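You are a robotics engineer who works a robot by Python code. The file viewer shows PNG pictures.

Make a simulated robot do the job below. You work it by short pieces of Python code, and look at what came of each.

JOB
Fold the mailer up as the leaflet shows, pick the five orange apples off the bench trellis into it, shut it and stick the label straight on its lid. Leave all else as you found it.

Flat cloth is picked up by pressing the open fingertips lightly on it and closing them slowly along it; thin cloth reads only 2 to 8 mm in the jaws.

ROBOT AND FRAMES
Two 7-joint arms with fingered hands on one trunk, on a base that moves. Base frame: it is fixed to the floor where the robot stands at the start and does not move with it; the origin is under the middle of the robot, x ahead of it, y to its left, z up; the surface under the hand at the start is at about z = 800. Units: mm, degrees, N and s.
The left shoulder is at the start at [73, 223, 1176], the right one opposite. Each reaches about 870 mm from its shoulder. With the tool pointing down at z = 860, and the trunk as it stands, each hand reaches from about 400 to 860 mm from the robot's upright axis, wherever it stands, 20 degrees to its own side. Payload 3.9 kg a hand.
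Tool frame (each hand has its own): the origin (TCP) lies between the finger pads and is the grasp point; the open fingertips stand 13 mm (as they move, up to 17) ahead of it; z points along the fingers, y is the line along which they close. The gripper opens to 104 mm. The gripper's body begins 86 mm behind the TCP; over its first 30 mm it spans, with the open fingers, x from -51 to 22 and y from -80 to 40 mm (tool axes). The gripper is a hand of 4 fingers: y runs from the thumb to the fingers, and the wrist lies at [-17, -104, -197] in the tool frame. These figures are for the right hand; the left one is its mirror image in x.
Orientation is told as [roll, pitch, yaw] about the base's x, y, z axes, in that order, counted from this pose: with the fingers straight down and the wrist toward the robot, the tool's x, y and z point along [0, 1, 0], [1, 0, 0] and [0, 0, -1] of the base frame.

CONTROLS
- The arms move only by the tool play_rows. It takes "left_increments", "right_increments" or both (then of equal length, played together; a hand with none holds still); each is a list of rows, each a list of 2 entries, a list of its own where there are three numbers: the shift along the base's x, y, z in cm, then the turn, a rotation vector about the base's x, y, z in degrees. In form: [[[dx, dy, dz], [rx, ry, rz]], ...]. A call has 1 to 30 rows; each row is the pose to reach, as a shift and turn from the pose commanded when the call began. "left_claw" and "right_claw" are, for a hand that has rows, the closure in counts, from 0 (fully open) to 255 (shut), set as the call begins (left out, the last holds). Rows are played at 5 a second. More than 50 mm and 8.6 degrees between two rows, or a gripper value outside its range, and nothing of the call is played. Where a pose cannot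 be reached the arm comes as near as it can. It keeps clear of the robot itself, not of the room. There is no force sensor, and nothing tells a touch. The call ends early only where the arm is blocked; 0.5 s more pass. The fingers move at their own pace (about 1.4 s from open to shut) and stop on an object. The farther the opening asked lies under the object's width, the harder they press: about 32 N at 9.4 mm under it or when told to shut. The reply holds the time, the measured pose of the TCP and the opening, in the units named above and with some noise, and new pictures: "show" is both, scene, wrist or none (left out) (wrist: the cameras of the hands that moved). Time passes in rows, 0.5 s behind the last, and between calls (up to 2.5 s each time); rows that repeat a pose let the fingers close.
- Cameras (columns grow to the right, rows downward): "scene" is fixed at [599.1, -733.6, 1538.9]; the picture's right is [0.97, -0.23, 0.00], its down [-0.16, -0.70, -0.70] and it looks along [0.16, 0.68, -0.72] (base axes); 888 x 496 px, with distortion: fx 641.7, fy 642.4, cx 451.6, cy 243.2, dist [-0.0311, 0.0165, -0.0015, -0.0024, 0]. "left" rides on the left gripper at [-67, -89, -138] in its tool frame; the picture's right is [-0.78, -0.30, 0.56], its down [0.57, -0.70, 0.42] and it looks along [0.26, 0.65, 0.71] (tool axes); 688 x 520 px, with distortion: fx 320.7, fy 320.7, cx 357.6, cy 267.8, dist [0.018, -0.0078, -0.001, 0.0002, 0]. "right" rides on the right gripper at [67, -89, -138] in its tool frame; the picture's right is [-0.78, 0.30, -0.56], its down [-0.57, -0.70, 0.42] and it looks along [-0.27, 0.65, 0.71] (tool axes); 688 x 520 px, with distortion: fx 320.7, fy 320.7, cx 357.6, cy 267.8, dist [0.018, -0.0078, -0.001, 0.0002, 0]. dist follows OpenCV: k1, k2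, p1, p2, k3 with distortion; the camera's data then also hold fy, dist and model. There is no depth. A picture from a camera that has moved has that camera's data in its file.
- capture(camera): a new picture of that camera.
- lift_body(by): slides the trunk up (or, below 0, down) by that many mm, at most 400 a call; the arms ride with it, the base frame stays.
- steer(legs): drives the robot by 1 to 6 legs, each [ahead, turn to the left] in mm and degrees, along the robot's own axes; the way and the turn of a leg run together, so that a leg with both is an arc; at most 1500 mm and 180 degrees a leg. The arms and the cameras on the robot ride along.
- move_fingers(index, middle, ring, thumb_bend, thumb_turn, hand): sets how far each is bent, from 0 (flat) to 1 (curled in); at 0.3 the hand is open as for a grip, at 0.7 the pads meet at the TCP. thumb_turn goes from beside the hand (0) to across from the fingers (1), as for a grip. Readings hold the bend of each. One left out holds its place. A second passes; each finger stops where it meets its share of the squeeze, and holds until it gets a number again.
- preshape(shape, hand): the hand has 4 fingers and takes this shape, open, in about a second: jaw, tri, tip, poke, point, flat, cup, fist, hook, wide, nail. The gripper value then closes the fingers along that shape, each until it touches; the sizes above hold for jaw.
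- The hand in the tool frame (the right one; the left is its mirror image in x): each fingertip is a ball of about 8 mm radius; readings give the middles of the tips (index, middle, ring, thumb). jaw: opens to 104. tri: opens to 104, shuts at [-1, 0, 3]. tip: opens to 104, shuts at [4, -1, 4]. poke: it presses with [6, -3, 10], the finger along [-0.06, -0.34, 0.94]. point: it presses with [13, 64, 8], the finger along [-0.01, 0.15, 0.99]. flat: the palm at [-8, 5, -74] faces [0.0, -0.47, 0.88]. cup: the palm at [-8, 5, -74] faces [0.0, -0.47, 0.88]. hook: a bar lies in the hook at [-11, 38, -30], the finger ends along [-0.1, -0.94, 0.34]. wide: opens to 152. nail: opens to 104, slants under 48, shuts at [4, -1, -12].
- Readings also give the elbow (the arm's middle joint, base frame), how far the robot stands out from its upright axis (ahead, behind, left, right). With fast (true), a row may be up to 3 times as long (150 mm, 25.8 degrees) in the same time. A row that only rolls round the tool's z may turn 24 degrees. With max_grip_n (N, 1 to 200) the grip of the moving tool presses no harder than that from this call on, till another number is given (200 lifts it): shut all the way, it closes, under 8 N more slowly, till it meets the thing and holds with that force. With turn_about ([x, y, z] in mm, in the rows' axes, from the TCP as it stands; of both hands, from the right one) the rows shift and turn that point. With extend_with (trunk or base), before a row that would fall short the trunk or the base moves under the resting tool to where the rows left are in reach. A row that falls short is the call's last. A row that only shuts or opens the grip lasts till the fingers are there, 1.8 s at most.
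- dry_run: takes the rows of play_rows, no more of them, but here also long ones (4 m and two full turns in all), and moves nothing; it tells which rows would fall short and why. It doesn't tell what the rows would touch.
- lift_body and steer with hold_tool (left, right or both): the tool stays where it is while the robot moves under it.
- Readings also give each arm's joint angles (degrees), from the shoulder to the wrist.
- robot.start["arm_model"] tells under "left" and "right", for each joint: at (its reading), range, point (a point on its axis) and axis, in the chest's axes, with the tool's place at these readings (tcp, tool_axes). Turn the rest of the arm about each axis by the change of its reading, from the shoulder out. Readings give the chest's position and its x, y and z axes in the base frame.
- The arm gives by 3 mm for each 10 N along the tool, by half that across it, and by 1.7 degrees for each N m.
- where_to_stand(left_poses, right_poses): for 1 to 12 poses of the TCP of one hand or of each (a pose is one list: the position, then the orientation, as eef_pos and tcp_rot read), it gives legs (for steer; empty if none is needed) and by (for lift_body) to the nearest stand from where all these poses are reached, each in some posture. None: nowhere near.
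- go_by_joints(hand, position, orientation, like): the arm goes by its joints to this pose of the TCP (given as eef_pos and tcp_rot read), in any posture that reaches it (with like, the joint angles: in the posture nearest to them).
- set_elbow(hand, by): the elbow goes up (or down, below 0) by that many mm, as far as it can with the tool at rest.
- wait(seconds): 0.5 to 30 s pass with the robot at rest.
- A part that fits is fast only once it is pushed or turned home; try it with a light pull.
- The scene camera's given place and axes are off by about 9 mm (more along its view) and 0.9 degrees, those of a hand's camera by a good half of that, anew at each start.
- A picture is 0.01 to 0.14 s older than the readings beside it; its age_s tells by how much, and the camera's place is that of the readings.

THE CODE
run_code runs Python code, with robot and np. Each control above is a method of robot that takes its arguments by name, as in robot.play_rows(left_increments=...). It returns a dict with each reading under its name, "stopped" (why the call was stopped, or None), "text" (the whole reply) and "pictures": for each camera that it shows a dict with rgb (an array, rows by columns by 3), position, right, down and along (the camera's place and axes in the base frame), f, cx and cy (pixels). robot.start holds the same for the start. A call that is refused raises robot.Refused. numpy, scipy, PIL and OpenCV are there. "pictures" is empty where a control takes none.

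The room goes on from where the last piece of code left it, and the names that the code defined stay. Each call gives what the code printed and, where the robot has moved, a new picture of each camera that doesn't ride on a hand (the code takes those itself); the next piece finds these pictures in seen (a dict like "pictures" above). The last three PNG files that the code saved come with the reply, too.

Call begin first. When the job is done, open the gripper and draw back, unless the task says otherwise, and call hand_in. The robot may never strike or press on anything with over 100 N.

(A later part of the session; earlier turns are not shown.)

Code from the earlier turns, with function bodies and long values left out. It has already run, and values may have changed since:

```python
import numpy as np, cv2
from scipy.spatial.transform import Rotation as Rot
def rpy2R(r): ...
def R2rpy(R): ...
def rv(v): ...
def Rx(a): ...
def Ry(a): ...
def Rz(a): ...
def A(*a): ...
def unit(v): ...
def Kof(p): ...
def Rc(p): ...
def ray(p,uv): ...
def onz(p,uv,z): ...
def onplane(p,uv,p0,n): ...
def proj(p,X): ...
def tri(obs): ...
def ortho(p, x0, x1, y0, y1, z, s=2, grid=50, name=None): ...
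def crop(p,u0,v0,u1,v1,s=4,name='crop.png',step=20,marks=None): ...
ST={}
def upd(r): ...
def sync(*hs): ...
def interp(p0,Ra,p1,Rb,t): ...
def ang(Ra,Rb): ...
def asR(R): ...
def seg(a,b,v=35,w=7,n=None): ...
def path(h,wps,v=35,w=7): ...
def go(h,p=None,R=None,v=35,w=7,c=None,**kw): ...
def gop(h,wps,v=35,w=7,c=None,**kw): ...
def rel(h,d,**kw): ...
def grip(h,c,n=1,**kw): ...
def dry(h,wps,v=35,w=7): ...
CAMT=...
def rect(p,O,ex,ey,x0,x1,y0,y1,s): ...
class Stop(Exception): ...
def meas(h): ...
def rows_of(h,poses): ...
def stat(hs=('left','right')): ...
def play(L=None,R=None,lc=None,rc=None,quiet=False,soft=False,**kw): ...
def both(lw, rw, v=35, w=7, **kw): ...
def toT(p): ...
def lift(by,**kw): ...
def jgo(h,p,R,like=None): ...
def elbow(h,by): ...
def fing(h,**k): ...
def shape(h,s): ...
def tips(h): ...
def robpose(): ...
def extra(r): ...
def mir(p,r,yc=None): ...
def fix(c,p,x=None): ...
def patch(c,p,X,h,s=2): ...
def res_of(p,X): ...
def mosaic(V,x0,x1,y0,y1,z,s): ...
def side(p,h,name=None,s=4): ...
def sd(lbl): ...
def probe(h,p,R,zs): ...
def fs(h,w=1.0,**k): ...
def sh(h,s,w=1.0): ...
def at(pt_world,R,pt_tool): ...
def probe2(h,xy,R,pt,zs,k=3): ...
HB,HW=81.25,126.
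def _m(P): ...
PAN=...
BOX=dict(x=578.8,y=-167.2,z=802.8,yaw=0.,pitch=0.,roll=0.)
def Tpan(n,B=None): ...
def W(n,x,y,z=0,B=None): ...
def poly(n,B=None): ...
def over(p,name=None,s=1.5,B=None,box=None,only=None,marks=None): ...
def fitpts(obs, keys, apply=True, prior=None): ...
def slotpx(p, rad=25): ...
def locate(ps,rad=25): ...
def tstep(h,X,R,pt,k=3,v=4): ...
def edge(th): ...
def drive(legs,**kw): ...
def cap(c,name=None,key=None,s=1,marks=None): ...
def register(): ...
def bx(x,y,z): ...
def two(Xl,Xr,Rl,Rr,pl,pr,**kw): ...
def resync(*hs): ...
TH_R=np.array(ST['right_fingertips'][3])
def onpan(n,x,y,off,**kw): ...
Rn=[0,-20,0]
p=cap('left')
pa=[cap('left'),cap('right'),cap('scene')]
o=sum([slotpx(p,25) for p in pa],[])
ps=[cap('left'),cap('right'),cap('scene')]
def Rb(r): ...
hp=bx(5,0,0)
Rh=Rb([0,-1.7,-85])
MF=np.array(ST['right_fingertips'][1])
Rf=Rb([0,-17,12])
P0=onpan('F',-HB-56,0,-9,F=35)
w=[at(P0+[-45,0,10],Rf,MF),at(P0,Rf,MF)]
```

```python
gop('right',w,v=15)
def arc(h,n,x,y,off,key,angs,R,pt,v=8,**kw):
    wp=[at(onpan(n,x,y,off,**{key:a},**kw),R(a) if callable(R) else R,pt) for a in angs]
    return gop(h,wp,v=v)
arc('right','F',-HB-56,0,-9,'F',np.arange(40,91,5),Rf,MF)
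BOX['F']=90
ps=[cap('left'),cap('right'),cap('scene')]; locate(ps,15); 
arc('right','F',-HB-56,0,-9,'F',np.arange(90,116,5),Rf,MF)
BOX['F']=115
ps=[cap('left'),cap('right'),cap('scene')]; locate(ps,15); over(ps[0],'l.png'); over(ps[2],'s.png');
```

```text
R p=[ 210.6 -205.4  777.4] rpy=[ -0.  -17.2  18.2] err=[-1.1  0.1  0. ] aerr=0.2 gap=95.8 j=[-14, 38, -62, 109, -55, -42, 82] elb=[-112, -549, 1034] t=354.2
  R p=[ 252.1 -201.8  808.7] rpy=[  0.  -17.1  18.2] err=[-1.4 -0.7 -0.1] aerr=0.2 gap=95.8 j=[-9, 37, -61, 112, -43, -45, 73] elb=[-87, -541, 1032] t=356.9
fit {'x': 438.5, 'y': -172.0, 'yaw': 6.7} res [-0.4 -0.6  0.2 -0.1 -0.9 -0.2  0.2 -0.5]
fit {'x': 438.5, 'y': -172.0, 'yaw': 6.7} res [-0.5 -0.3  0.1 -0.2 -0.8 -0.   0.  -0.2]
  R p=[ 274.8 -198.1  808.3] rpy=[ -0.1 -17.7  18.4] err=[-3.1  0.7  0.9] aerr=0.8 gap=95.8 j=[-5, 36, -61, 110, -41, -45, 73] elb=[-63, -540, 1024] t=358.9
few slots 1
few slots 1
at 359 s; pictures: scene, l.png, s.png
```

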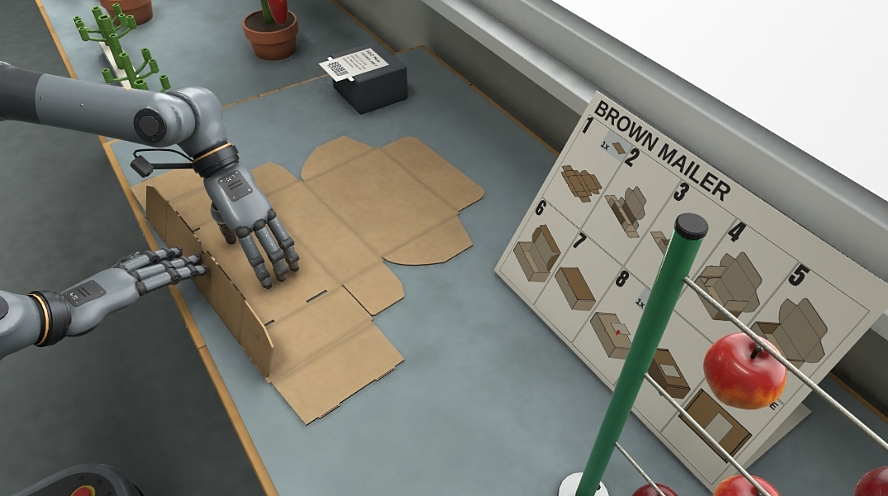

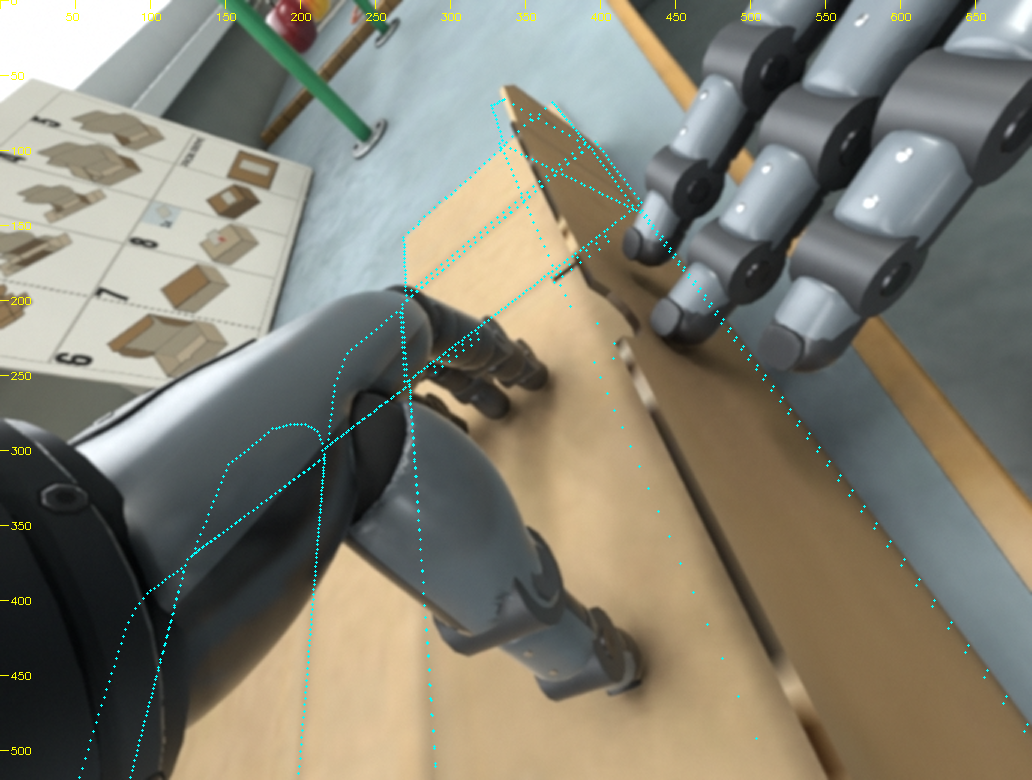

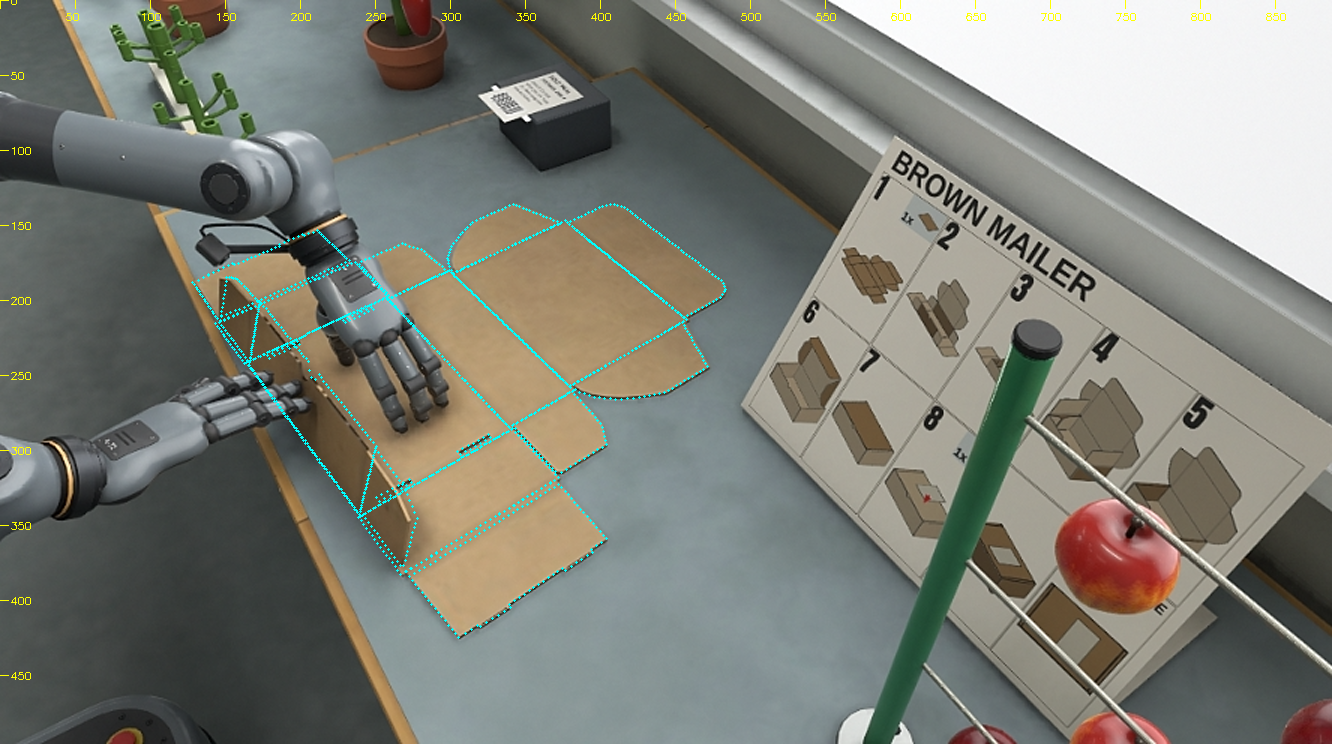

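```python
src=r'''
def edgepts(n,B,z=-1.4):
    P=np.array(PAN[n][3],float); R,t=Tpan(n,B); out=[];tg=[]
    par,h,d,_=PAN[n]
    for a,b in zip(P,np.roll(P,-1,0)):
        if h is not None and abs((a-h)@d)<1 and abs((b-h)@d)<1: continue
        k=max(1,int(np.linalg.norm(b-a)/4))
        for s in (np.arange(k)+.5)/k:
            q=a+(b-a)*s; out.append([q[0],q[1],z]); e=(b-a)/np.linalg.norm(b-a); tg.append([e[0],e[1],0])
    return np.array(out)@R.T+t, np.array(tg)@R.T
def grads(p):
    if 'g' not in p:
        im=cv2.GaussianBlur(p['rgb'].astype(np.float32),(0,0),1.2)
        p['g']=(cv2.Sobel(im,cv2.CV_32F,1,0)/8,cv2.Sobel(im,cv2.CV_32F,0,1)/8)
    return p['g']
def escore(ps,names,B):
    tot=0
    for n in names:
        X,T=edgepts(n,B)
        for p in ps:
            gx,gy=grads(p); u=proj(p,X); t=proj(p,X+T)-u; t/=np.maximum(np.linalg.norm(t,axis=1,keepdims=True),1e-6)
            m=u.astype(np.float32)[None]; a=cv2.remap(gx,m[...,0],m[...,1],cv2.INTER_LINEAR)[0]; b=cv2.remap(gy,m[...,0],m[...,1],cv2.INTER_LINEAR)[0]
            gn=np.linalg.norm(a*t[:,1:2]-b*t[:,0:1],axis=1); gt=np.linalg.norm(a*t[:,0:1]+b*t[:,1:2],axis=1)
            tot+=np.clip(gn-1.5*gt,0,8).sum()
    return tot
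def scan(ps,key,lo,hi,names=None,step=0.5,apply=True):
    v=np.arange(lo,hi+.01,step); s=np.array([escore(ps,names or [key],{**BOX,key:a}) for a in v])
    s=np.convolve(s,np.ones(3)/3,'same'); b=float(v[s.argmax()]); print('scan',key,b,'peak/median %.1f'%(s.max()/max(np.median(s),1)))
    if apply: BOX[key]=b
    return b
def caps(): return [cap('left'),cap('right'),cap('scene')]
'''
open('h6.py','w').write(src); exec(src)
scan(ps,'F',95,125,['F','eFL','eFR'])
go('right',*at(onpan('F',-HB-56,0,-40,F=90),Rf,MF),v=10,quiet=True)
upd(robot.wait(seconds=2))
ps=caps(); scan(ps,'F',70,115,['F','eFL','eFR']); over(ps[0],'l.png'); over(ps[2],'s.png');
```

```text
scan F 110.5 peak/median 2.0
scan F 80.0 peak/median 2.0
at 365 s; pictures: scene, l.png, s.png
```

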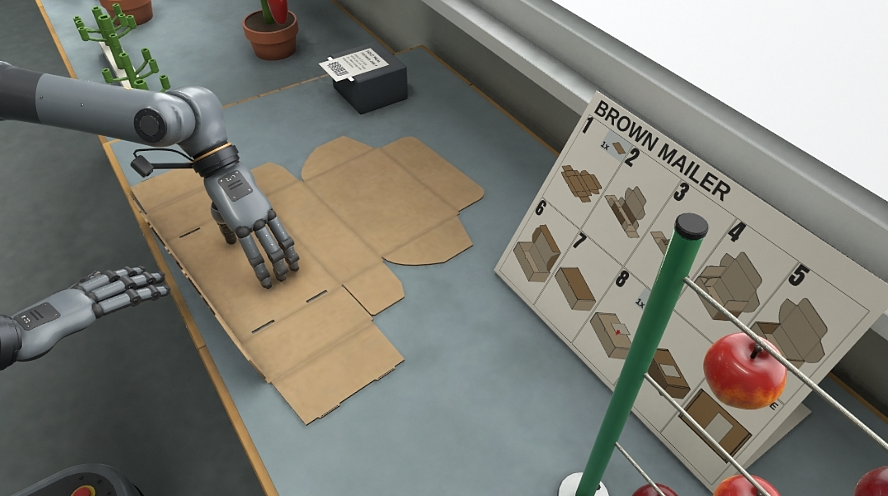

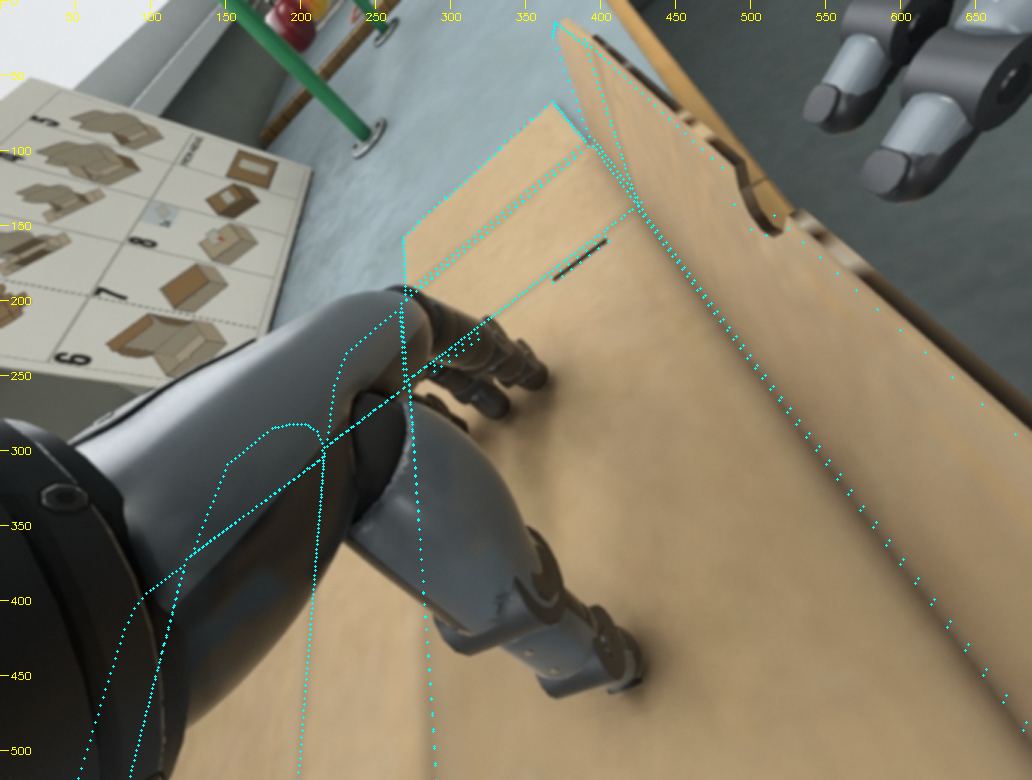

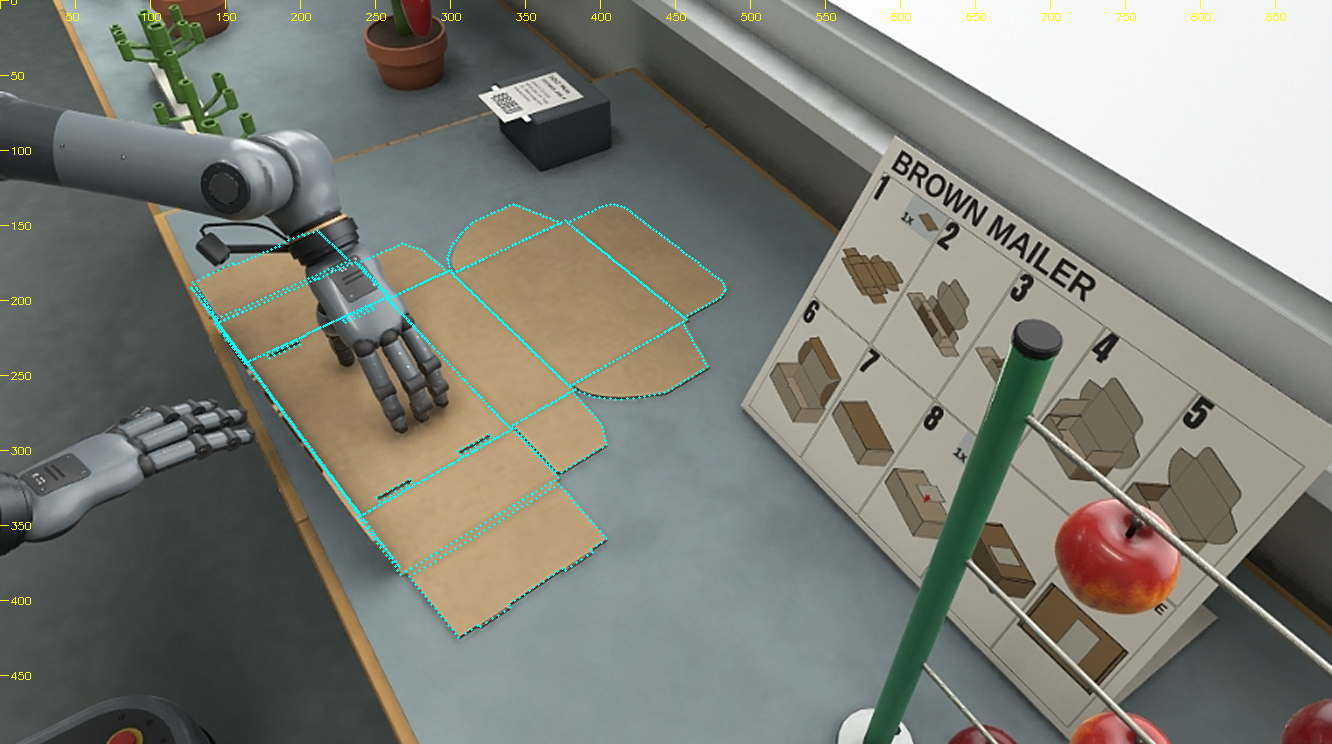

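```python
print(tips('left')-A(BOX['x'],BOX['y'],0))
arc('right','F',-HB-56,0,-9,'F',np.arange(75,132.1,5.7),Rf,MF)
ps=caps(); scan(ps,'F',115,140,['F','eFL','eFR']); over(ps[0],'a.png')
arc('right','F',-HB-56,0,-9,'F',[120,105,90,75,60],Rf,MF,v=15)
upd(robot.wait(seconds=2))
ps=caps(); locate(ps,10); scan(ps,'F',70,115,['F','eFL','eFR']); over(ps[0],'l.png'); over(ps[2],'s.png');
```

```text
[[  4.5 -61.3 812.3]
 [ 27.3 -57.6 809.9]
 [ 51.6 -52.4 813.4]
 [ -8.1  55.2 810.6]]
  R p=[ 291.3 -197.2  801.7] rpy=[ -0.2 -17.8  18.3] err=[-1.7 -0.2  1.2] aerr=0.8 gap=95.8 j=[-3, 35, -60, 107, -40, -44, 73] elb=[-55, -534, 1027] t=370.2
scan F 123.0 peak/median 2.1
  R p=[ 226.2 -204.3  796.4] rpy=[  0.  -17.3  18.1] err=[-0.7  0.6 -0.3] aerr=0.3 gap=95.8 j=[-13, 37, -61, 112, -49, -44, 77] elb=[-103, -549, 1034] t=372.6
fit {'x': 438.7, 'y': -171.9, 'yaw': 6.8} res [-0.3 -0.5  0.1 -0.1 -0.6 -0.2  0.1 -0.5]
fit {'x': 438.6, 'y': -172.1, 'yaw': 6.7} res [-0.4 -0.6  0.2 -0.1 -0.7 -0.3  0.1 -0.5]
scan F 90.0 peak/median 1.7
at 375 s; pictures: scene, a.png, l.png, s.png
```

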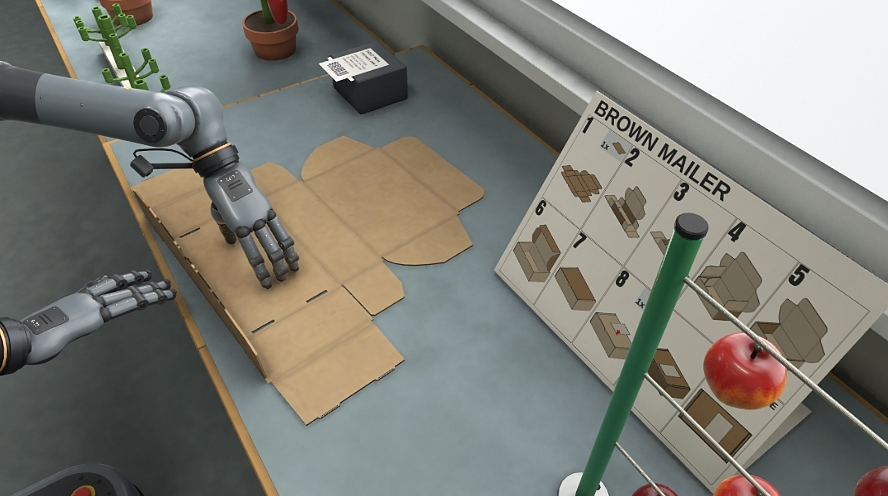

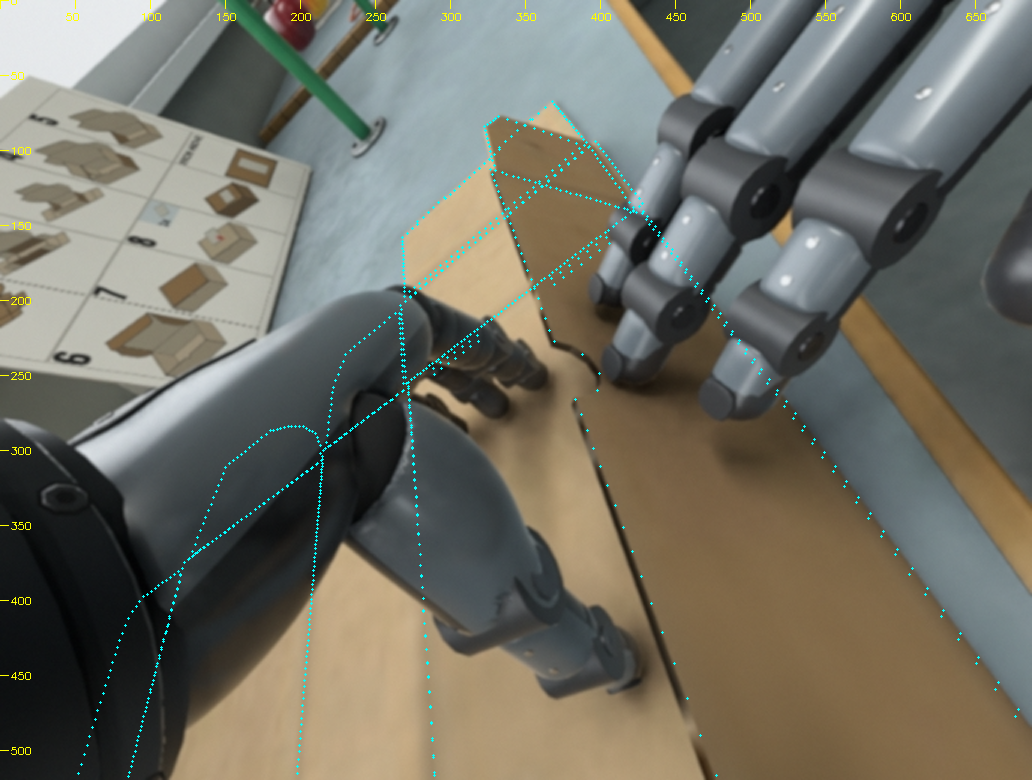

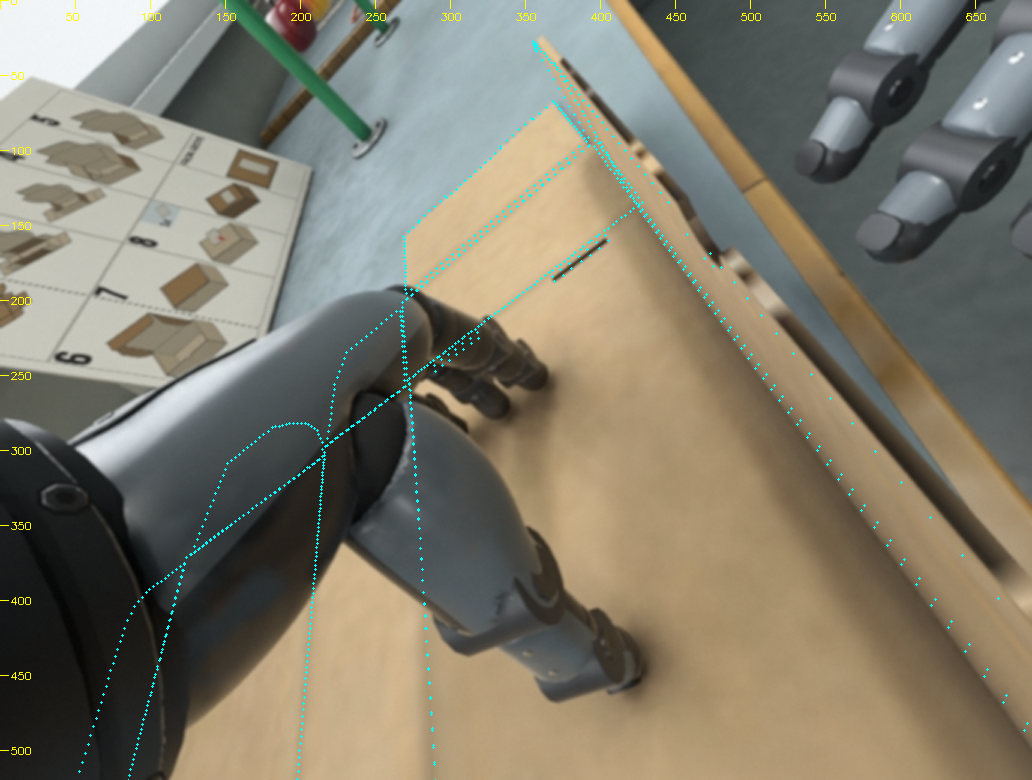

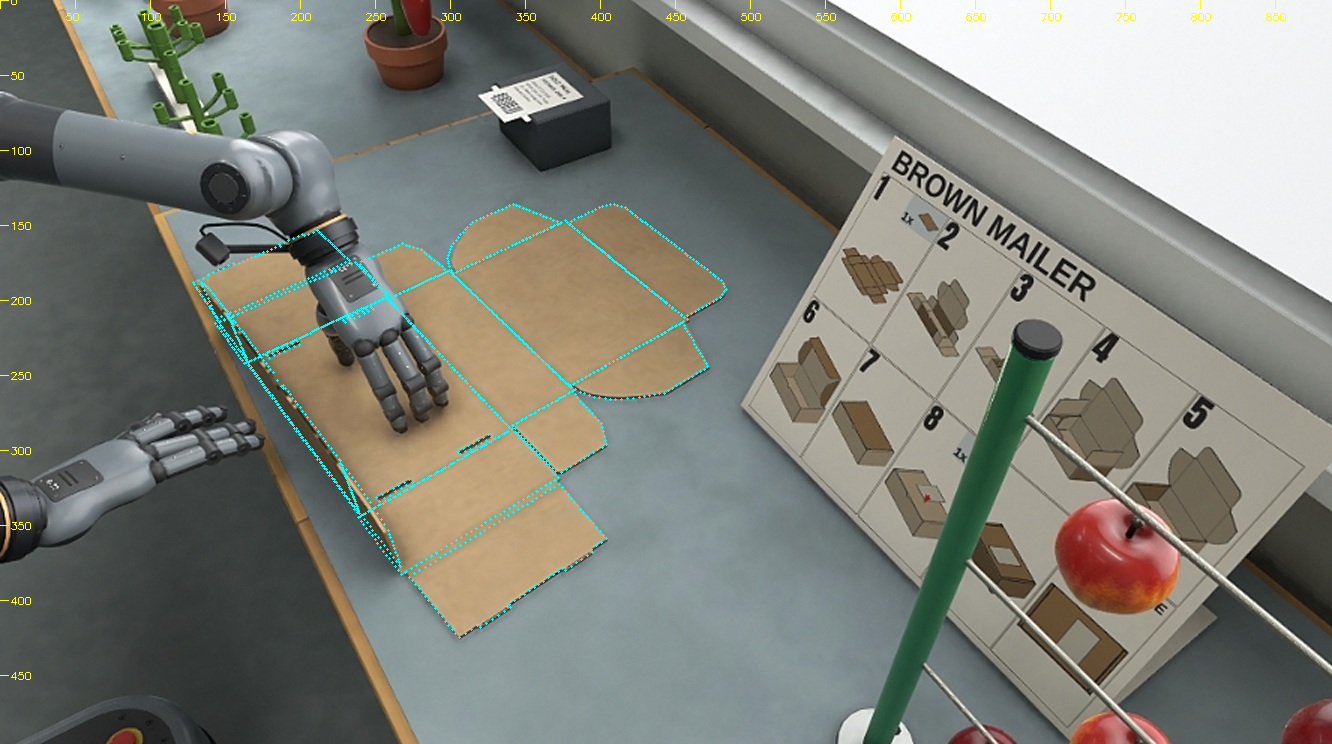

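```python
src=r'''
AM=robot.start['arm_model']
def fk(h,q,full=False):
    m=AM[h]; R=np.eye(3); t=np.zeros(3); pts=[];axs=[]
    for i in range(7):
        p=np.array(m['point'][i]); a=unit(m['axis'][i]); pts.append(R@p+t); axs.append(R@a)
        Q=Rot.from_rotvec(a*np.radians(q[i]-m['at'][i])).as_matrix(); t=R@(p-Q@p)+t; R=R@Q
    P=R@np.array(m['tcp'])+t; Rt=R@np.array(m['tool_axes']).T
    return (P,Rt,np.array(pts),np.array(axs)) if full else (P,Rt)
def ik(h,p,R,chest=None,q0=None,it=60):
    c,yaw=chest or robpose(); Q=Rz(yaw); p=Q.T@(np.array(p,float)-c); R=Q.T@asR(R)
    rg=np.array(AM[h]['range']); q=np.array(q0 if q0 is not None else ST[h+'_joint angles'],float); mid=rg.mean(1); half=(rg[:,1]-rg[:,0])/2
    for k in range(it):
        P,Rt,pts,axs=fk(h,q,True); e=np.r_[(p-P)/200,Rot.from_matrix(R@Rt.T).as_rotvec()]
        J=np.vstack([np.cross(axs,P-pts).T/200,axs.T]); Jp=J.T@np.linalg.inv(J@J.T+1e-3*np.eye(6))
        g=-((q-mid)/half)**7*0.3*(k<it-10); dq=Jp@e+(np.eye(7)-Jp@J)@g; dq*=min(1,0.3/max(1e-9,abs(dq).max()))
        q=np.clip(q+np.degrees(dq),rg[:,0]+1,rg[:,1]-1)
    P,Rt,pts,_=fk(h,q,True)
    return q,np.linalg.norm(p-P),ang(Rt,R),Q@pts[3]+c,Q@pts[5]+c
def chk(h,poses,chest=None,q0=None):
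    q=q0
    for p,R in poses:
        q,e,a,el,wr=ik(h,p,R,chest,q)
        print(f"  {h[0]} p={np.round(p).astype(int)} q={np.round(q).astype(int)} e={e:.0f}/{a:.0f} elb={np.round(el).astype(int)} wrist={np.round(wr).astype(int)}")
    return q
def frame(fdir,palm,h='right'):
    # orientation in which the flat hand's fingers point along fdir and its palm faces palm
    f=unit(fdir); n=np.array(palm,float); n=unit(n-f*(n@f)); ft=A(0,.883,.469); nt=A(0,-.469,.883)
    return np.array([f,n,np.cross(f,n)]).T@np.array([ft,nt,np.cross(ft,nt)])
'''
open('h7.py','w').write(src); exec(src)
for h in ('left','right'):
    c,yw=robpose(); P,R=fk(h,ST[h+'_joint angles']); print(Rz(yw)@P+c,meas(h)[0],ang(Rz(yw)@R,meas(h)[1]))
ch=(A(20,-170,1250),0.8)
Q=Rz(BOX['yaw'])
print('left grasp'); chk('left',[(bx(-81,50,860),Rb([0,0,0])),(bx(-70,50,950),Rb([0,11,0]))],ch,[10,15,0,130,0,-100,10])
print('left hold'); chk('left',[at(bx(-5,30,808),Rb([0,8,-20]),A(11,60,4))],ch,[10,15,0,130,0,-100,10])
print('right under')
for yaw in (60,75,90):
    fd=Q@A(np.cos(np.radians(yaw)),np.sin(np.radians(yaw)),-0.1)
    chk('right',[at(bx(215,-90,835),frame(fd,[0,0,-1]),MF),at(onpan('lid',215,-90,-10,B=50),frame(fd,[0,0,-1]),MF)],ch,[30,40,-40,80,40,-30,0])
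```

```text
[ 443.2 -171.7  813. ] [ 443.  -172.6  812.9] 0.11410764734098339
[ 226.2 -204.6  795.8] [ 226.1 -204.1  796.4] 0.0872444831037121
left grasp
  l p=[ 352 -132  860] q=[-24  10 -56 126 -42 -79  51] e=0/0 elb=[-22  73 980] wrist=[ 247 -127 1057]
  l p=[ 363 -131  950] q=[ -18  -10  -51  131  -39 -103   29] e=0/0 elb=[ 24 -25 977] wrist=[ 297 -122 1163]
left hold
  l p=[ 370 -140  820] q=[-16  12 -50 122 -19 -78  32] e=0/0 elb=[ 22  90 969] wrist=[ 300 -106 1030]
right under
  r p=[ 616 -316  778] q=[ 24  36 -29  74 100 -49 -73] e=0/0 elb=[ 238 -539 1042] wrist=[ 564 -480  920]
  r p=[ 576 -321  840] q=[ 14  43 -23  96  93 -50 -59] e=0/0 elb=[ 189 -576 1045] wrist=[ 524 -484  982]
  r p=[ 638 -325  778] q=[ 40  27 -23  43 101 -71 -94] e=0/0 elb=[ 311 -482 1070] wrist=[ 630 -497  920]
  r p=[ 599 -330  840] q=[ 25  36 -19  77  98 -71 -76] e=0/0 elb=[ 246 -540 1048] wrist=[ 591 -502  982]
  r p=[ 662 -329  778] q=[  57   18  -17   14   91  -87 -112] e=42/1 elb=[ 368 -423 1129] wrist=[ 660 -486  941]
  r p=[ 622 -333  840] q=[ 169    3   -3    3  119 -114 -171] e=1038/166 elb=[ 119 -227 1535] wrist=[ 245  -29 1798]
at 375 s; pictures: none, as the robot has not moved
```

```python
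ch=(A(-25,-170,1250),15)
print('left grasp'); chk('left',[(bx(-81,45,860),Rb([0,0,0])),(bx(-70,45,950),Rb([0,11,0]))],ch,[10,15,0,130,0,-100,10])
print('left hold'); chk('left',[at(bx(-5,30,808),Rb([0,8,-20]),A(11,60,4))],ch,[10,15,0,130,0,-100,10])
print('right under')
for yaw in (60,75):
    fd=Q@A(np.cos(np.radians(yaw)),np.sin(np.radians(yaw)),-0.1)
    chk('right',[at(bx(215,-90,835),frame(fd,[0,0,-1]),MF),at(onpan('lid',215,-90,-10,B=50),frame(fd,[0,0,-1]),MF)],ch,[30,40,-40,80,40,-30,0])
print('right push')
chk('right',[at(onpan('B',145,-100,-10,B=b),frame(Q@A(-0.1,1,-.45),Q@A(-1,0,0)),MF) for b in (35,60,90,126)],ch,[30,40,-40,80,40,-30,0]);
```

```text
left grasp
  l p=[ 353 -137  860] q=[ -5   4 -61 113 -30 -82  48] e=0/0 elb=[-25  56 960] wrist=[ 247 -132 1057]
  l p=[ 364 -136  950] q=[   7   -7  -54  116  -18 -107   40] e=0/0 elb=[ 50  19 970] wrist=[ 297 -127 1163]
left hold
  l p=[ 370 -140  820] q=[  6   9 -58 108  -6 -79  34] e=0/0 elb=[ 25  95 964] wrist=[ 300 -106 1030]
right under
  r p=[ 616 -316  778] q=[ 13  42 -13  73 101 -51 -75] e=0/0 elb=[ 236 -522 1043] wrist=[ 564 -480  920]
  r p=[ 576 -321  840] q=[  1  45  -5  95  95 -53 -62] e=0/0 elb=[ 184 -556 1045] wrist=[ 524 -484  982]
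  r p=[ 638 -325  778] q=[ 32  37 -11  43 102 -74 -96] e=0/0 elb=[ 313 -466 1072] wrist=[ 630 -497  920]
  r p=[ 599 -330  840] q=[ 15  43  -4  76 100 -72 -78] e=0/0 elb=[ 245 -525 1052] wrist=[ 591 -502  982]
right push
  r p=[ 540 -340  877] q=[  51   33  -14   16   91 -114  -24] e=18/6 elb=[ 373 -411 1132] wrist=[ 672 -488  961]
  r p=[ 523 -342  899] q=[  51   34  -15   16   94 -114  -23] e=13/6 elb=[ 373 -413 1134] wrist=[ 673 -489  964]
  r p=[ 492 -345  913] q=[  67   26  -30    3   97 -114  -41] e=88/19 elb=[ 398 -343 1186] wrist=[ 706 -404 1026]
  r p=[ 453 -350  907] q=[ 169    3   11    3  163 -114 -171] e=1067/111 elb=[  87 -206 1538] wrist=[ 102   39 1787]
at 375 s; pictures: none, as the robot has not moved
```

```python
def under(b,r=140,y=-92,yaw=82,slope=4,roll=None):
    roll=b if roll is None else roll
    Qb=Rz(BOX['yaw'])@Ry(-roll)
    fd=Qb@A(np.cos(np.radians(yaw)),np.sin(np.radians(yaw)),-np.tan(np.radians(slope)))
    return at(onpan('lid',HB+r,y,-9.5,B=b,lid=0),frame(fd,Qb@A(0,0,-1)),MF)
chk('right',[under(b) for b in (17,30,45,60,75,90,105,120,135)],ch,[30,40,-10,50,100,-70,-90])
chk('right',[under(b,roll=b*0.7) for b in (17,30,45,60,75,90,105,120,135)],ch,[30,40,-10,50,100,-70,-90]);
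```

```text
r p=[ 671 -325  769] q=[  41   30    7   23   90  -80 -125] e=13/0 elb=[ 346 -426 1093] wrist=[ 634 -501  904]
  r p=[ 675 -325  799] q=[  29   30   10   45   93  -77 -127] e=0/0 elb=[ 301 -450 1051] wrist=[ 621 -508  914]
  r p=[ 671 -325  834] q=[  19   27   16   63   95  -75 -133] e=0/0 elb=[ 253 -460 1019] wrist=[ 590 -512  926]
  r p=[ 658 -327  867] q=[  12   21   23   75   96  -76 -144] e=0/0 elb=[ 217 -451  996] wrist=[ 557 -516  929]
  r p=[ 637 -329  896] q=[   8   14   30   82   97  -81 -157] e=0/0 elb=[ 187 -430  979] wrist=[ 524 -520  924]
  r p=[ 610 -333  918] q=[   6    7   38   86   99  -88 -171] e=0/0 elb=[ 167 -404  969] wrist=[ 494 -523  910]
  r p=[ 577 -336  932] q=[   9   -3   51   88   96 -102 -171] e=9/14 elb=[ 167 -357  967] wrist=[ 467 -526  890]
  r p=[ 543 -340  937] q=[  12   -7   60   87   97 -114 -171] e=18/27 elb=[ 170 -333  969] wrist=[ 445 -528  863]
  r p=[ 508 -345  933] q=[  12   -6   63   79  104 -114 -171] e=32/44 elb=[ 168 -340  968] wrist=[ 431 -525  822]
  r p=[ 665 -326  769] q=[  44   31    4   19   90  -81 -121] e=14/1 elb=[ 353 -423 1102] wrist=[ 638 -500  909]
  r p=[ 665 -326  799] q=[  60   34   10    3   86  -81 -142] e=86/12 elb=[ 391 -409 1177] wrist=[ 673 -495  982]
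  r p=[ 657 -327  830] q=[ 169   16  -69    3   16   49 -135] e=1387/121 elb=[ 114 -231 1552] wrist=[ 119 -166 1895]
  r p=[ 641 -329  857] q=[169 107  51   3  76 113 102] e=745/106 elb=[ 152 -632 1359] wrist=[ 298 -923 1497]
  r p=[ 619 -331  879] q=[ -60  146   83    3  163 -114  -32] e=588/84 elb=[ 298 -485 1416] wrist=[ 549 -691 1546]
  r p=[ 592 -335  893] q=[ -65  146   87    3  163 -114 -171] e=563/47 elb=[ 306 -487 1403] wrist=[ 563 -694 1516]
  r p=[ 564 -338  900] q=[ -65  146   87    3  163 -114 -171] e=560/41 elb=[ 306 -487 1404] wrist=[ 563 -694 1516]
  r p=[ 536 -341  898] q=[ -65  146   87    3  163 -114 -171] e=566/37 elb=[ 306 -487 1404] wrist=[ 563 -694 1516]
  r p=[ 510 -344  889] q=[ -65  146   87    3  163 -114 -171] e=579/35 elb=[ 306 -487 1404] wrist=[ 563 -694 1516]
at 375 s; pictures: none, as the robot has not moved
```

```python
ch=(A(5,-170,1230),17)
chk('right',[under(b,roll=min(b,72)) for b in (17,30,45,60,75,90,105,120,135)],ch,[30,40,-10,50,100,-70,-90])
print('left grasp'); chk('left',[(bx(-81,45,860),Rb([0,0,0])),(bx(-70,45,960),Rb([0,12,0]))],ch,[10,15,0,130,0,-100,10])
print('left hold'); chk('left',[at(bx(-15,-20,808),Rb([0,5,-10]),A(11,60,4))],ch,[10,15,0,130,0,-100,10])
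rel('left',[0,0,8],v=4,quiet=True)
both([(bx(5,0,930),None),([340,30,960],[0,0,-10])],[([190,-230,830],None),([260,-420,960],[0,-15,30])])
lift(1230-robpose()[0][2]); drive([[130,0],[0,16]]); stat()
```

```text
r p=[ 671 -325  769] q=[  23   35    2   53   99  -76 -111] e=0/0 elb=[ 318 -472 1027] wrist=[ 644 -506  898]
  r p=[ 675 -325  799] q=[  15   32    9   67   97  -74 -117] e=0/0 elb=[ 281 -480 1005] wrist=[ 621 -508  914]
  r p=[ 671 -325  834] q=[   8   27   17   79   97  -73 -127] e=0/0 elb=[ 244 -476  984] wrist=[ 590 -512  926]
  r p=[ 658 -327  867] q=[   3   21   24   88   97  -75 -139] e=0/0 elb=[ 211 -458  965] wrist=[ 557 -516  929]
  r p=[ 635 -330  893] q=[  -1   14   30   95   99  -79 -149] e=0/0 elb=[ 181 -438  953] wrist=[ 524 -520  928]
  r p=[ 599 -334  900] q=[  -7   12   30  103  100  -79 -147] e=0/0 elb=[ 146 -440  950] wrist=[ 488 -524  935]
  r p=[ 563 -338  898] q=[ -13   10   31  108  102  -80 -148] e=0/0 elb=[ 111 -439  950] wrist=[ 452 -528  933]
  r p=[ 529 -342  887] q=[ -19    8   31  111  103  -82 -150] e=0/0 elb=[  80 -433  953] wrist=[ 417 -532  922]
  r p=[ 498 -346  866] q=[ -23    5   32  112  104  -84 -154] e=0/0 elb=[  56 -426  957] wrist=[ 387 -536  901]
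left grasp
  l p=[ 353 -137  860] q=[-11   3 -64 117 -35 -84  44] e=0/0 elb=[-29  39 943] wrist=[ 247 -132 1057]
  l p=[ 364 -136  960] q=[   1  -14  -57  120  -26 -111   32] e=0/0 elb=[ 56 -20 956] wrist=[ 301 -126 1174]
left hold
  l p=[ 366 -201  817] q=[  3   2 -69 105 -21 -83  49] e=0/0 elb=[ 38  54 941] wrist=[ 280 -180 1022]
  L p=[338.1  31.  961.9] rpy=[-0.3 -0.4 -9.7] err=[-1.9  1.   1.9] aerr=0.6 gap=93.8 j=[-1, 47, -25, 136, 20, -75, 38] elb=[-40, 259, 1070] t=381.2
  R p=[ 259.6 -421.2  959.7] rpy=[  0.3 -15.2  29.9] err=[-0.4 -1.2 -0.3] aerr=0.4 gap=95.8 j=[-53, 91, 3, 133, -28, -7, 92] elb=[-113, -679, 1295] t=381.2
robot (array([   2.9, -167.8, 1232.5]), np.float64(16.99708897976842))
  L p=[395.6 153.6 918.1] rpy=[-0.2 -0.2  6.3] err=[0. 0. 0.] aerr=0.0 gap=93.8 j=[0, 47, -26, 135, 20, -75, 38] elb=[-31, 268, 1025] t=384.9
  R p=[ 444.3 -300.7  916.7] rpy=[  0.3 -15.   46.2] err=[0. 0. 0.] aerr=0.0 gap=95.8 j=[-52, 91, 2, 133, -30, -7, 95] elb=[159, -648, 1255] t=384.9
at 385 s; pictures: scene
```

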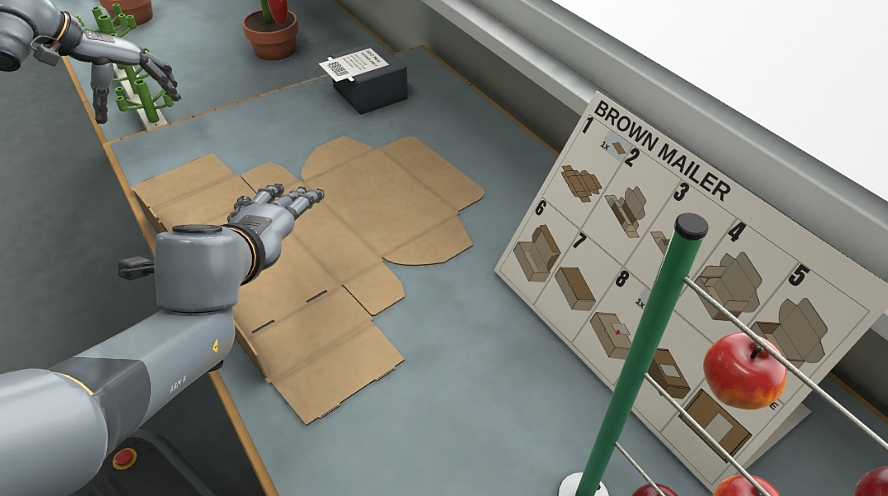

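```python
def jsim(h,q1,n=6,q0=None):
    c,yw=robpose(); Q=Rz(yw); q0=np.array(ST[h+'_joint angles'] if q0 is None else q0)
    for t in np.linspace(0,1,n):
        P,R,pts,_=fk(h,q0+(np.array(q1)-q0)*t,True); T=(P+np.array(ST[h+'_fingertips'])@R.T)@Q.T+c
        print(f'  t={t:.1f} tcp={np.round(Q@P+c)} mid={np.round(T[1])} thumb={np.round(T[3])} wrist={np.round(Q@pts[5]+c)} elb={np.round(Q@pts[3]+c)} cam={np.round(Q@(P+R@CAMT[h][0])+c)}')
Q=Rz(BOX['yaw'])
def flatpose(X,yaw,slope):
    return at(X,frame(Rz(BOX['yaw'])@A(np.cos(np.radians(yaw)),np.sin(np.radians(yaw)),-np.tan(np.radians(slope))),[0,0,-1]),MF)
pre=flatpose(bx(170,-170,980),60,15)
q=chk('right',[pre],None,[20,35,0,70,90,-60,-70]); jsim('right',q)
chk('right',[flatpose(bx(221,-200,814),68,12),flatpose(bx(221,-92,818),78,10)],None,q);
```

```text
r p=[ 578 -408  938] q=[-11  55  17 109  95 -69 -49] e=0/0 elb=[ 187 -598 1074] wrist=[ 535 -549 1106]
  t=0.0 tcp=[ 444. -300.  916.] mid=[ 518. -240.  957.] thumb=[ 442. -242.  976.] wrist=[ 352. -422. 1079.] elb=[ 161. -651. 1253.] cam=[ 312. -342. 1027.]
  t=0.2 tcp=[ 559. -382.  951.] mid=[ 636. -333. 1000.] thumb=[ 560. -316. 1002.] wrist=[ 411. -454. 1101.] elb=[ 151. -652. 1220.] cam=[ 402. -377. 1033.]
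  t=0.4 tcp=[ 609. -467.  959.] mid=[ 695. -426. 1001.] thumb=[ 623. -396. 1001.] wrist=[ 455. -493. 1118.] elb=[ 148. -648. 1183.] cam=[ 457. -425. 1041.]
  t=0.6 tcp=[ 612. -506.  940.] mid=[ 703. -463.  965.] thumb=[ 632. -433.  977.] wrist=[ 487. -528. 1123.] elb=[ 154. -638. 1145.] cam=[ 476. -462. 1044.]
  t=0.8 tcp=[ 596. -481.  921.] mid=[ 677. -419.  939.] thumb=[ 604. -409.  964.] wrist=[ 512. -548. 1117.] elb=[ 167. -621. 1108.] cam=[ 473. -481. 1049.]
  t=1.0 tcp=[ 578. -408.  938.] mid=[ 626. -324.  975.] thumb=[ 556. -352.  996.] wrist=[ 535. -549. 1106.] elb=[ 187. -598. 1074.] cam=[ 470. -490. 1053.]
  r p=[ 645 -436  767] q=[ 17  44   1  56  97 -75 -89] e=0/0 elb=[ 296 -517 1046] wrist=[ 620 -589  927]
  r p=[ 649 -332  768] q=[ 23  39  -6  57  96 -75 -89] e=0/0 elb=[ 318 -482 1038] wrist=[ 651 -493  922]
at 385 s; pictures: none, as the robot has not moved
```

```python
jgo('right',*pre,like=q)
ps=caps(); locate(ps,12); scan(ps,'F',70,115,['F','eFL','eFR'])
sh('left','jaw',0.5); grip('left',120,quiet=True)
G=W('F',-HB-57,45,-1.4); print(G)
w=[([370,40,960],Rb([0,0,0])),(G+[0,0,70],Rb([0,0,0])),(G,Rb([0,0,0]))]
print(dry('left',w)); over(ps[2],'s.png');
```

```text
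R p=[ 577.4 -407.9  938.2] rpy=[  0.1 -13.1  66.6] err=[-0.2  0.2  0.1] aerr=0.2 gap=95.8 j=[-11, 54, 18, 109, 94, -70, -48] elb=[189, -597, 1069] t=390.7
fit {'x': 440.7, 'y': -171.6, 'yaw': 6.5} res [ 1.1  1.2 -0.7  0.6  0.6  0.9  0.  -0.3  0.2 -0.6  0.4 -0.6  1.2 -0.8]
fit {'x': 440.7, 'y': -171.6, 'yaw': 6.6} res [ 1.1  1.2 -0.7  0.6  0.6  0.9  0.4 -0.2  0.  -0.8  0.4 -0.6  1.1 -0.9]
scan F 78.5 peak/median 2.1
jaw [0.31, 0.3, 0.3, 0.36, 0.97] [[-11.9, 59.3, 2.3], [10.6, 59.1, 3.0], [36.0, 59.7, 1.3], [0.3, -60.5, 0.5]]
[ 343.3 -137.5  857.4]
every row is in reach
left fingertips at the last pose, as now bent (base frame): [[405.0, -5.0, 853.0], [396.0, 13.0, 854.0], [386.0, 33.0, 857.0], [337.0, -28.0, 854.0]]
at 395 s; pictures: scene, s.png
```

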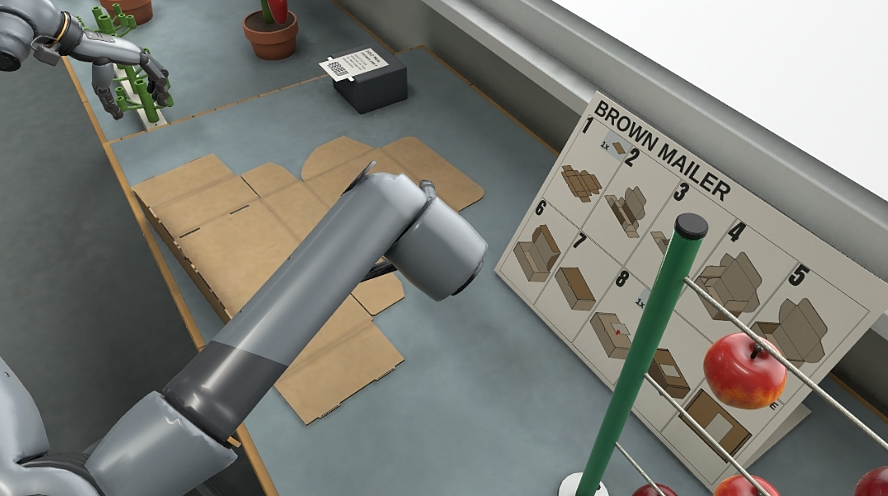

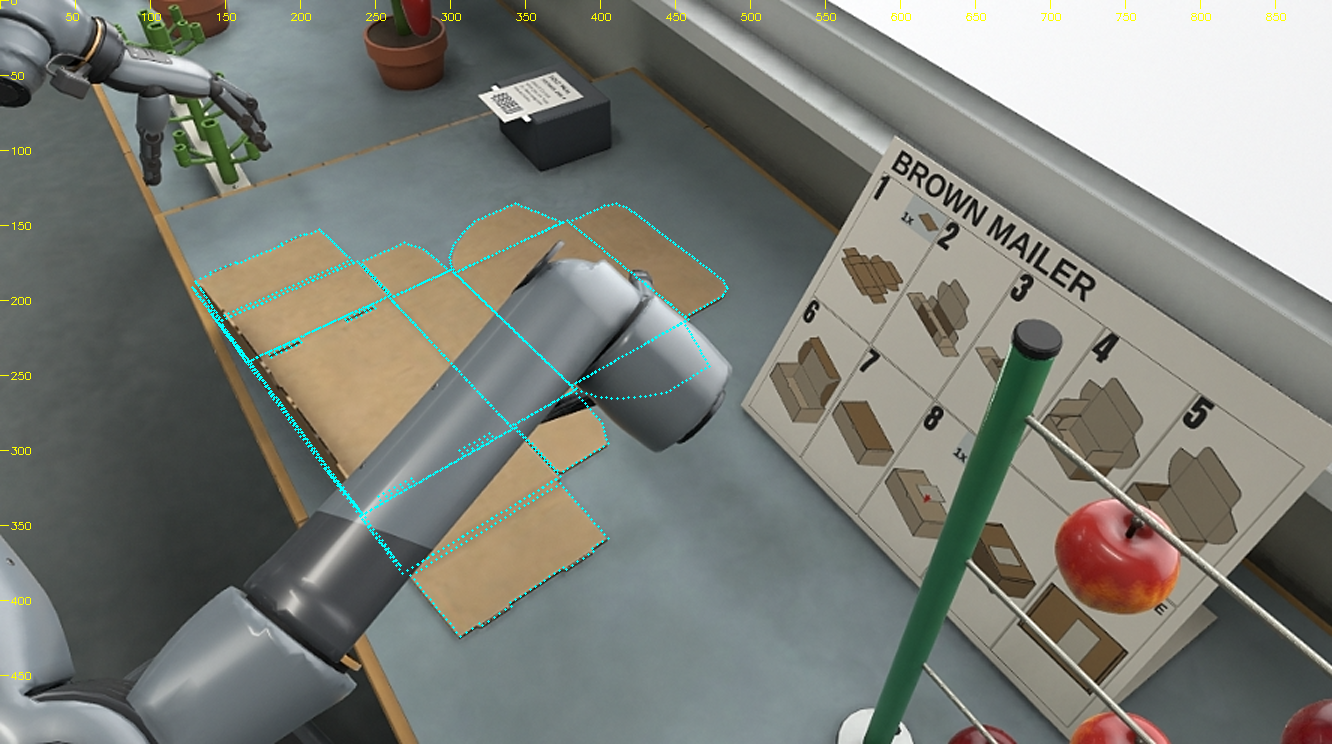

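```python
BOX['F']=88
G=W('F',-HB-57,45,-1.4)
gop('left',[([370,40,960],Rb([0,0,0])),(G+[0,0,60],Rb([0,0,0]))])
go('right',*flatpose(bx(215,-215,870),68,12))
ps=caps(); locate(ps,12); scan(ps[:2],'F',80,100,['F','eFL','eFR']); over(ps[0],'l.png'); over(ps[1],'r.png');
```

```text
L p=[ 352.2 -135.4  917.7] rpy=[0.3 0.2 6.4] err=[-0.4  1.  -0.9] aerr=0.4 gap=54.9 j=[16, 14, -72, 127, -15, -103, 64] elb=[85, 130, 958] t=397.4
  R p=[ 640.9 -452.3  822.8] rpy=[ -0.1 -15.9  74.5] err=[-1.3 -0.9 -0.1] aerr=0.2 gap=95.8 j=[12, 48, 6, 67, 98, -78, -81] elb=[277, -544, 1057] t=398.7
fit {'x': 439.0, 'y': -172.0, 'yaw': 6.5} res [ 0.4  0.3  1.1  1.   1.5  0.2 -0.3 -0.1  0.3 -0.4 -0.5  0.   0.  -0.4]
fit {'x': 439.0, 'y': -172.2, 'yaw': 6.5} res [ 0.5  0.5  1.3  1.2  2.   0.4 -0.2  0.   0.4 -0.2 -0.7  0.  -0.1 -0.3]
scan F 89.5 peak/median 3.8
at 399 s; pictures: scene, l.png, r.png
```

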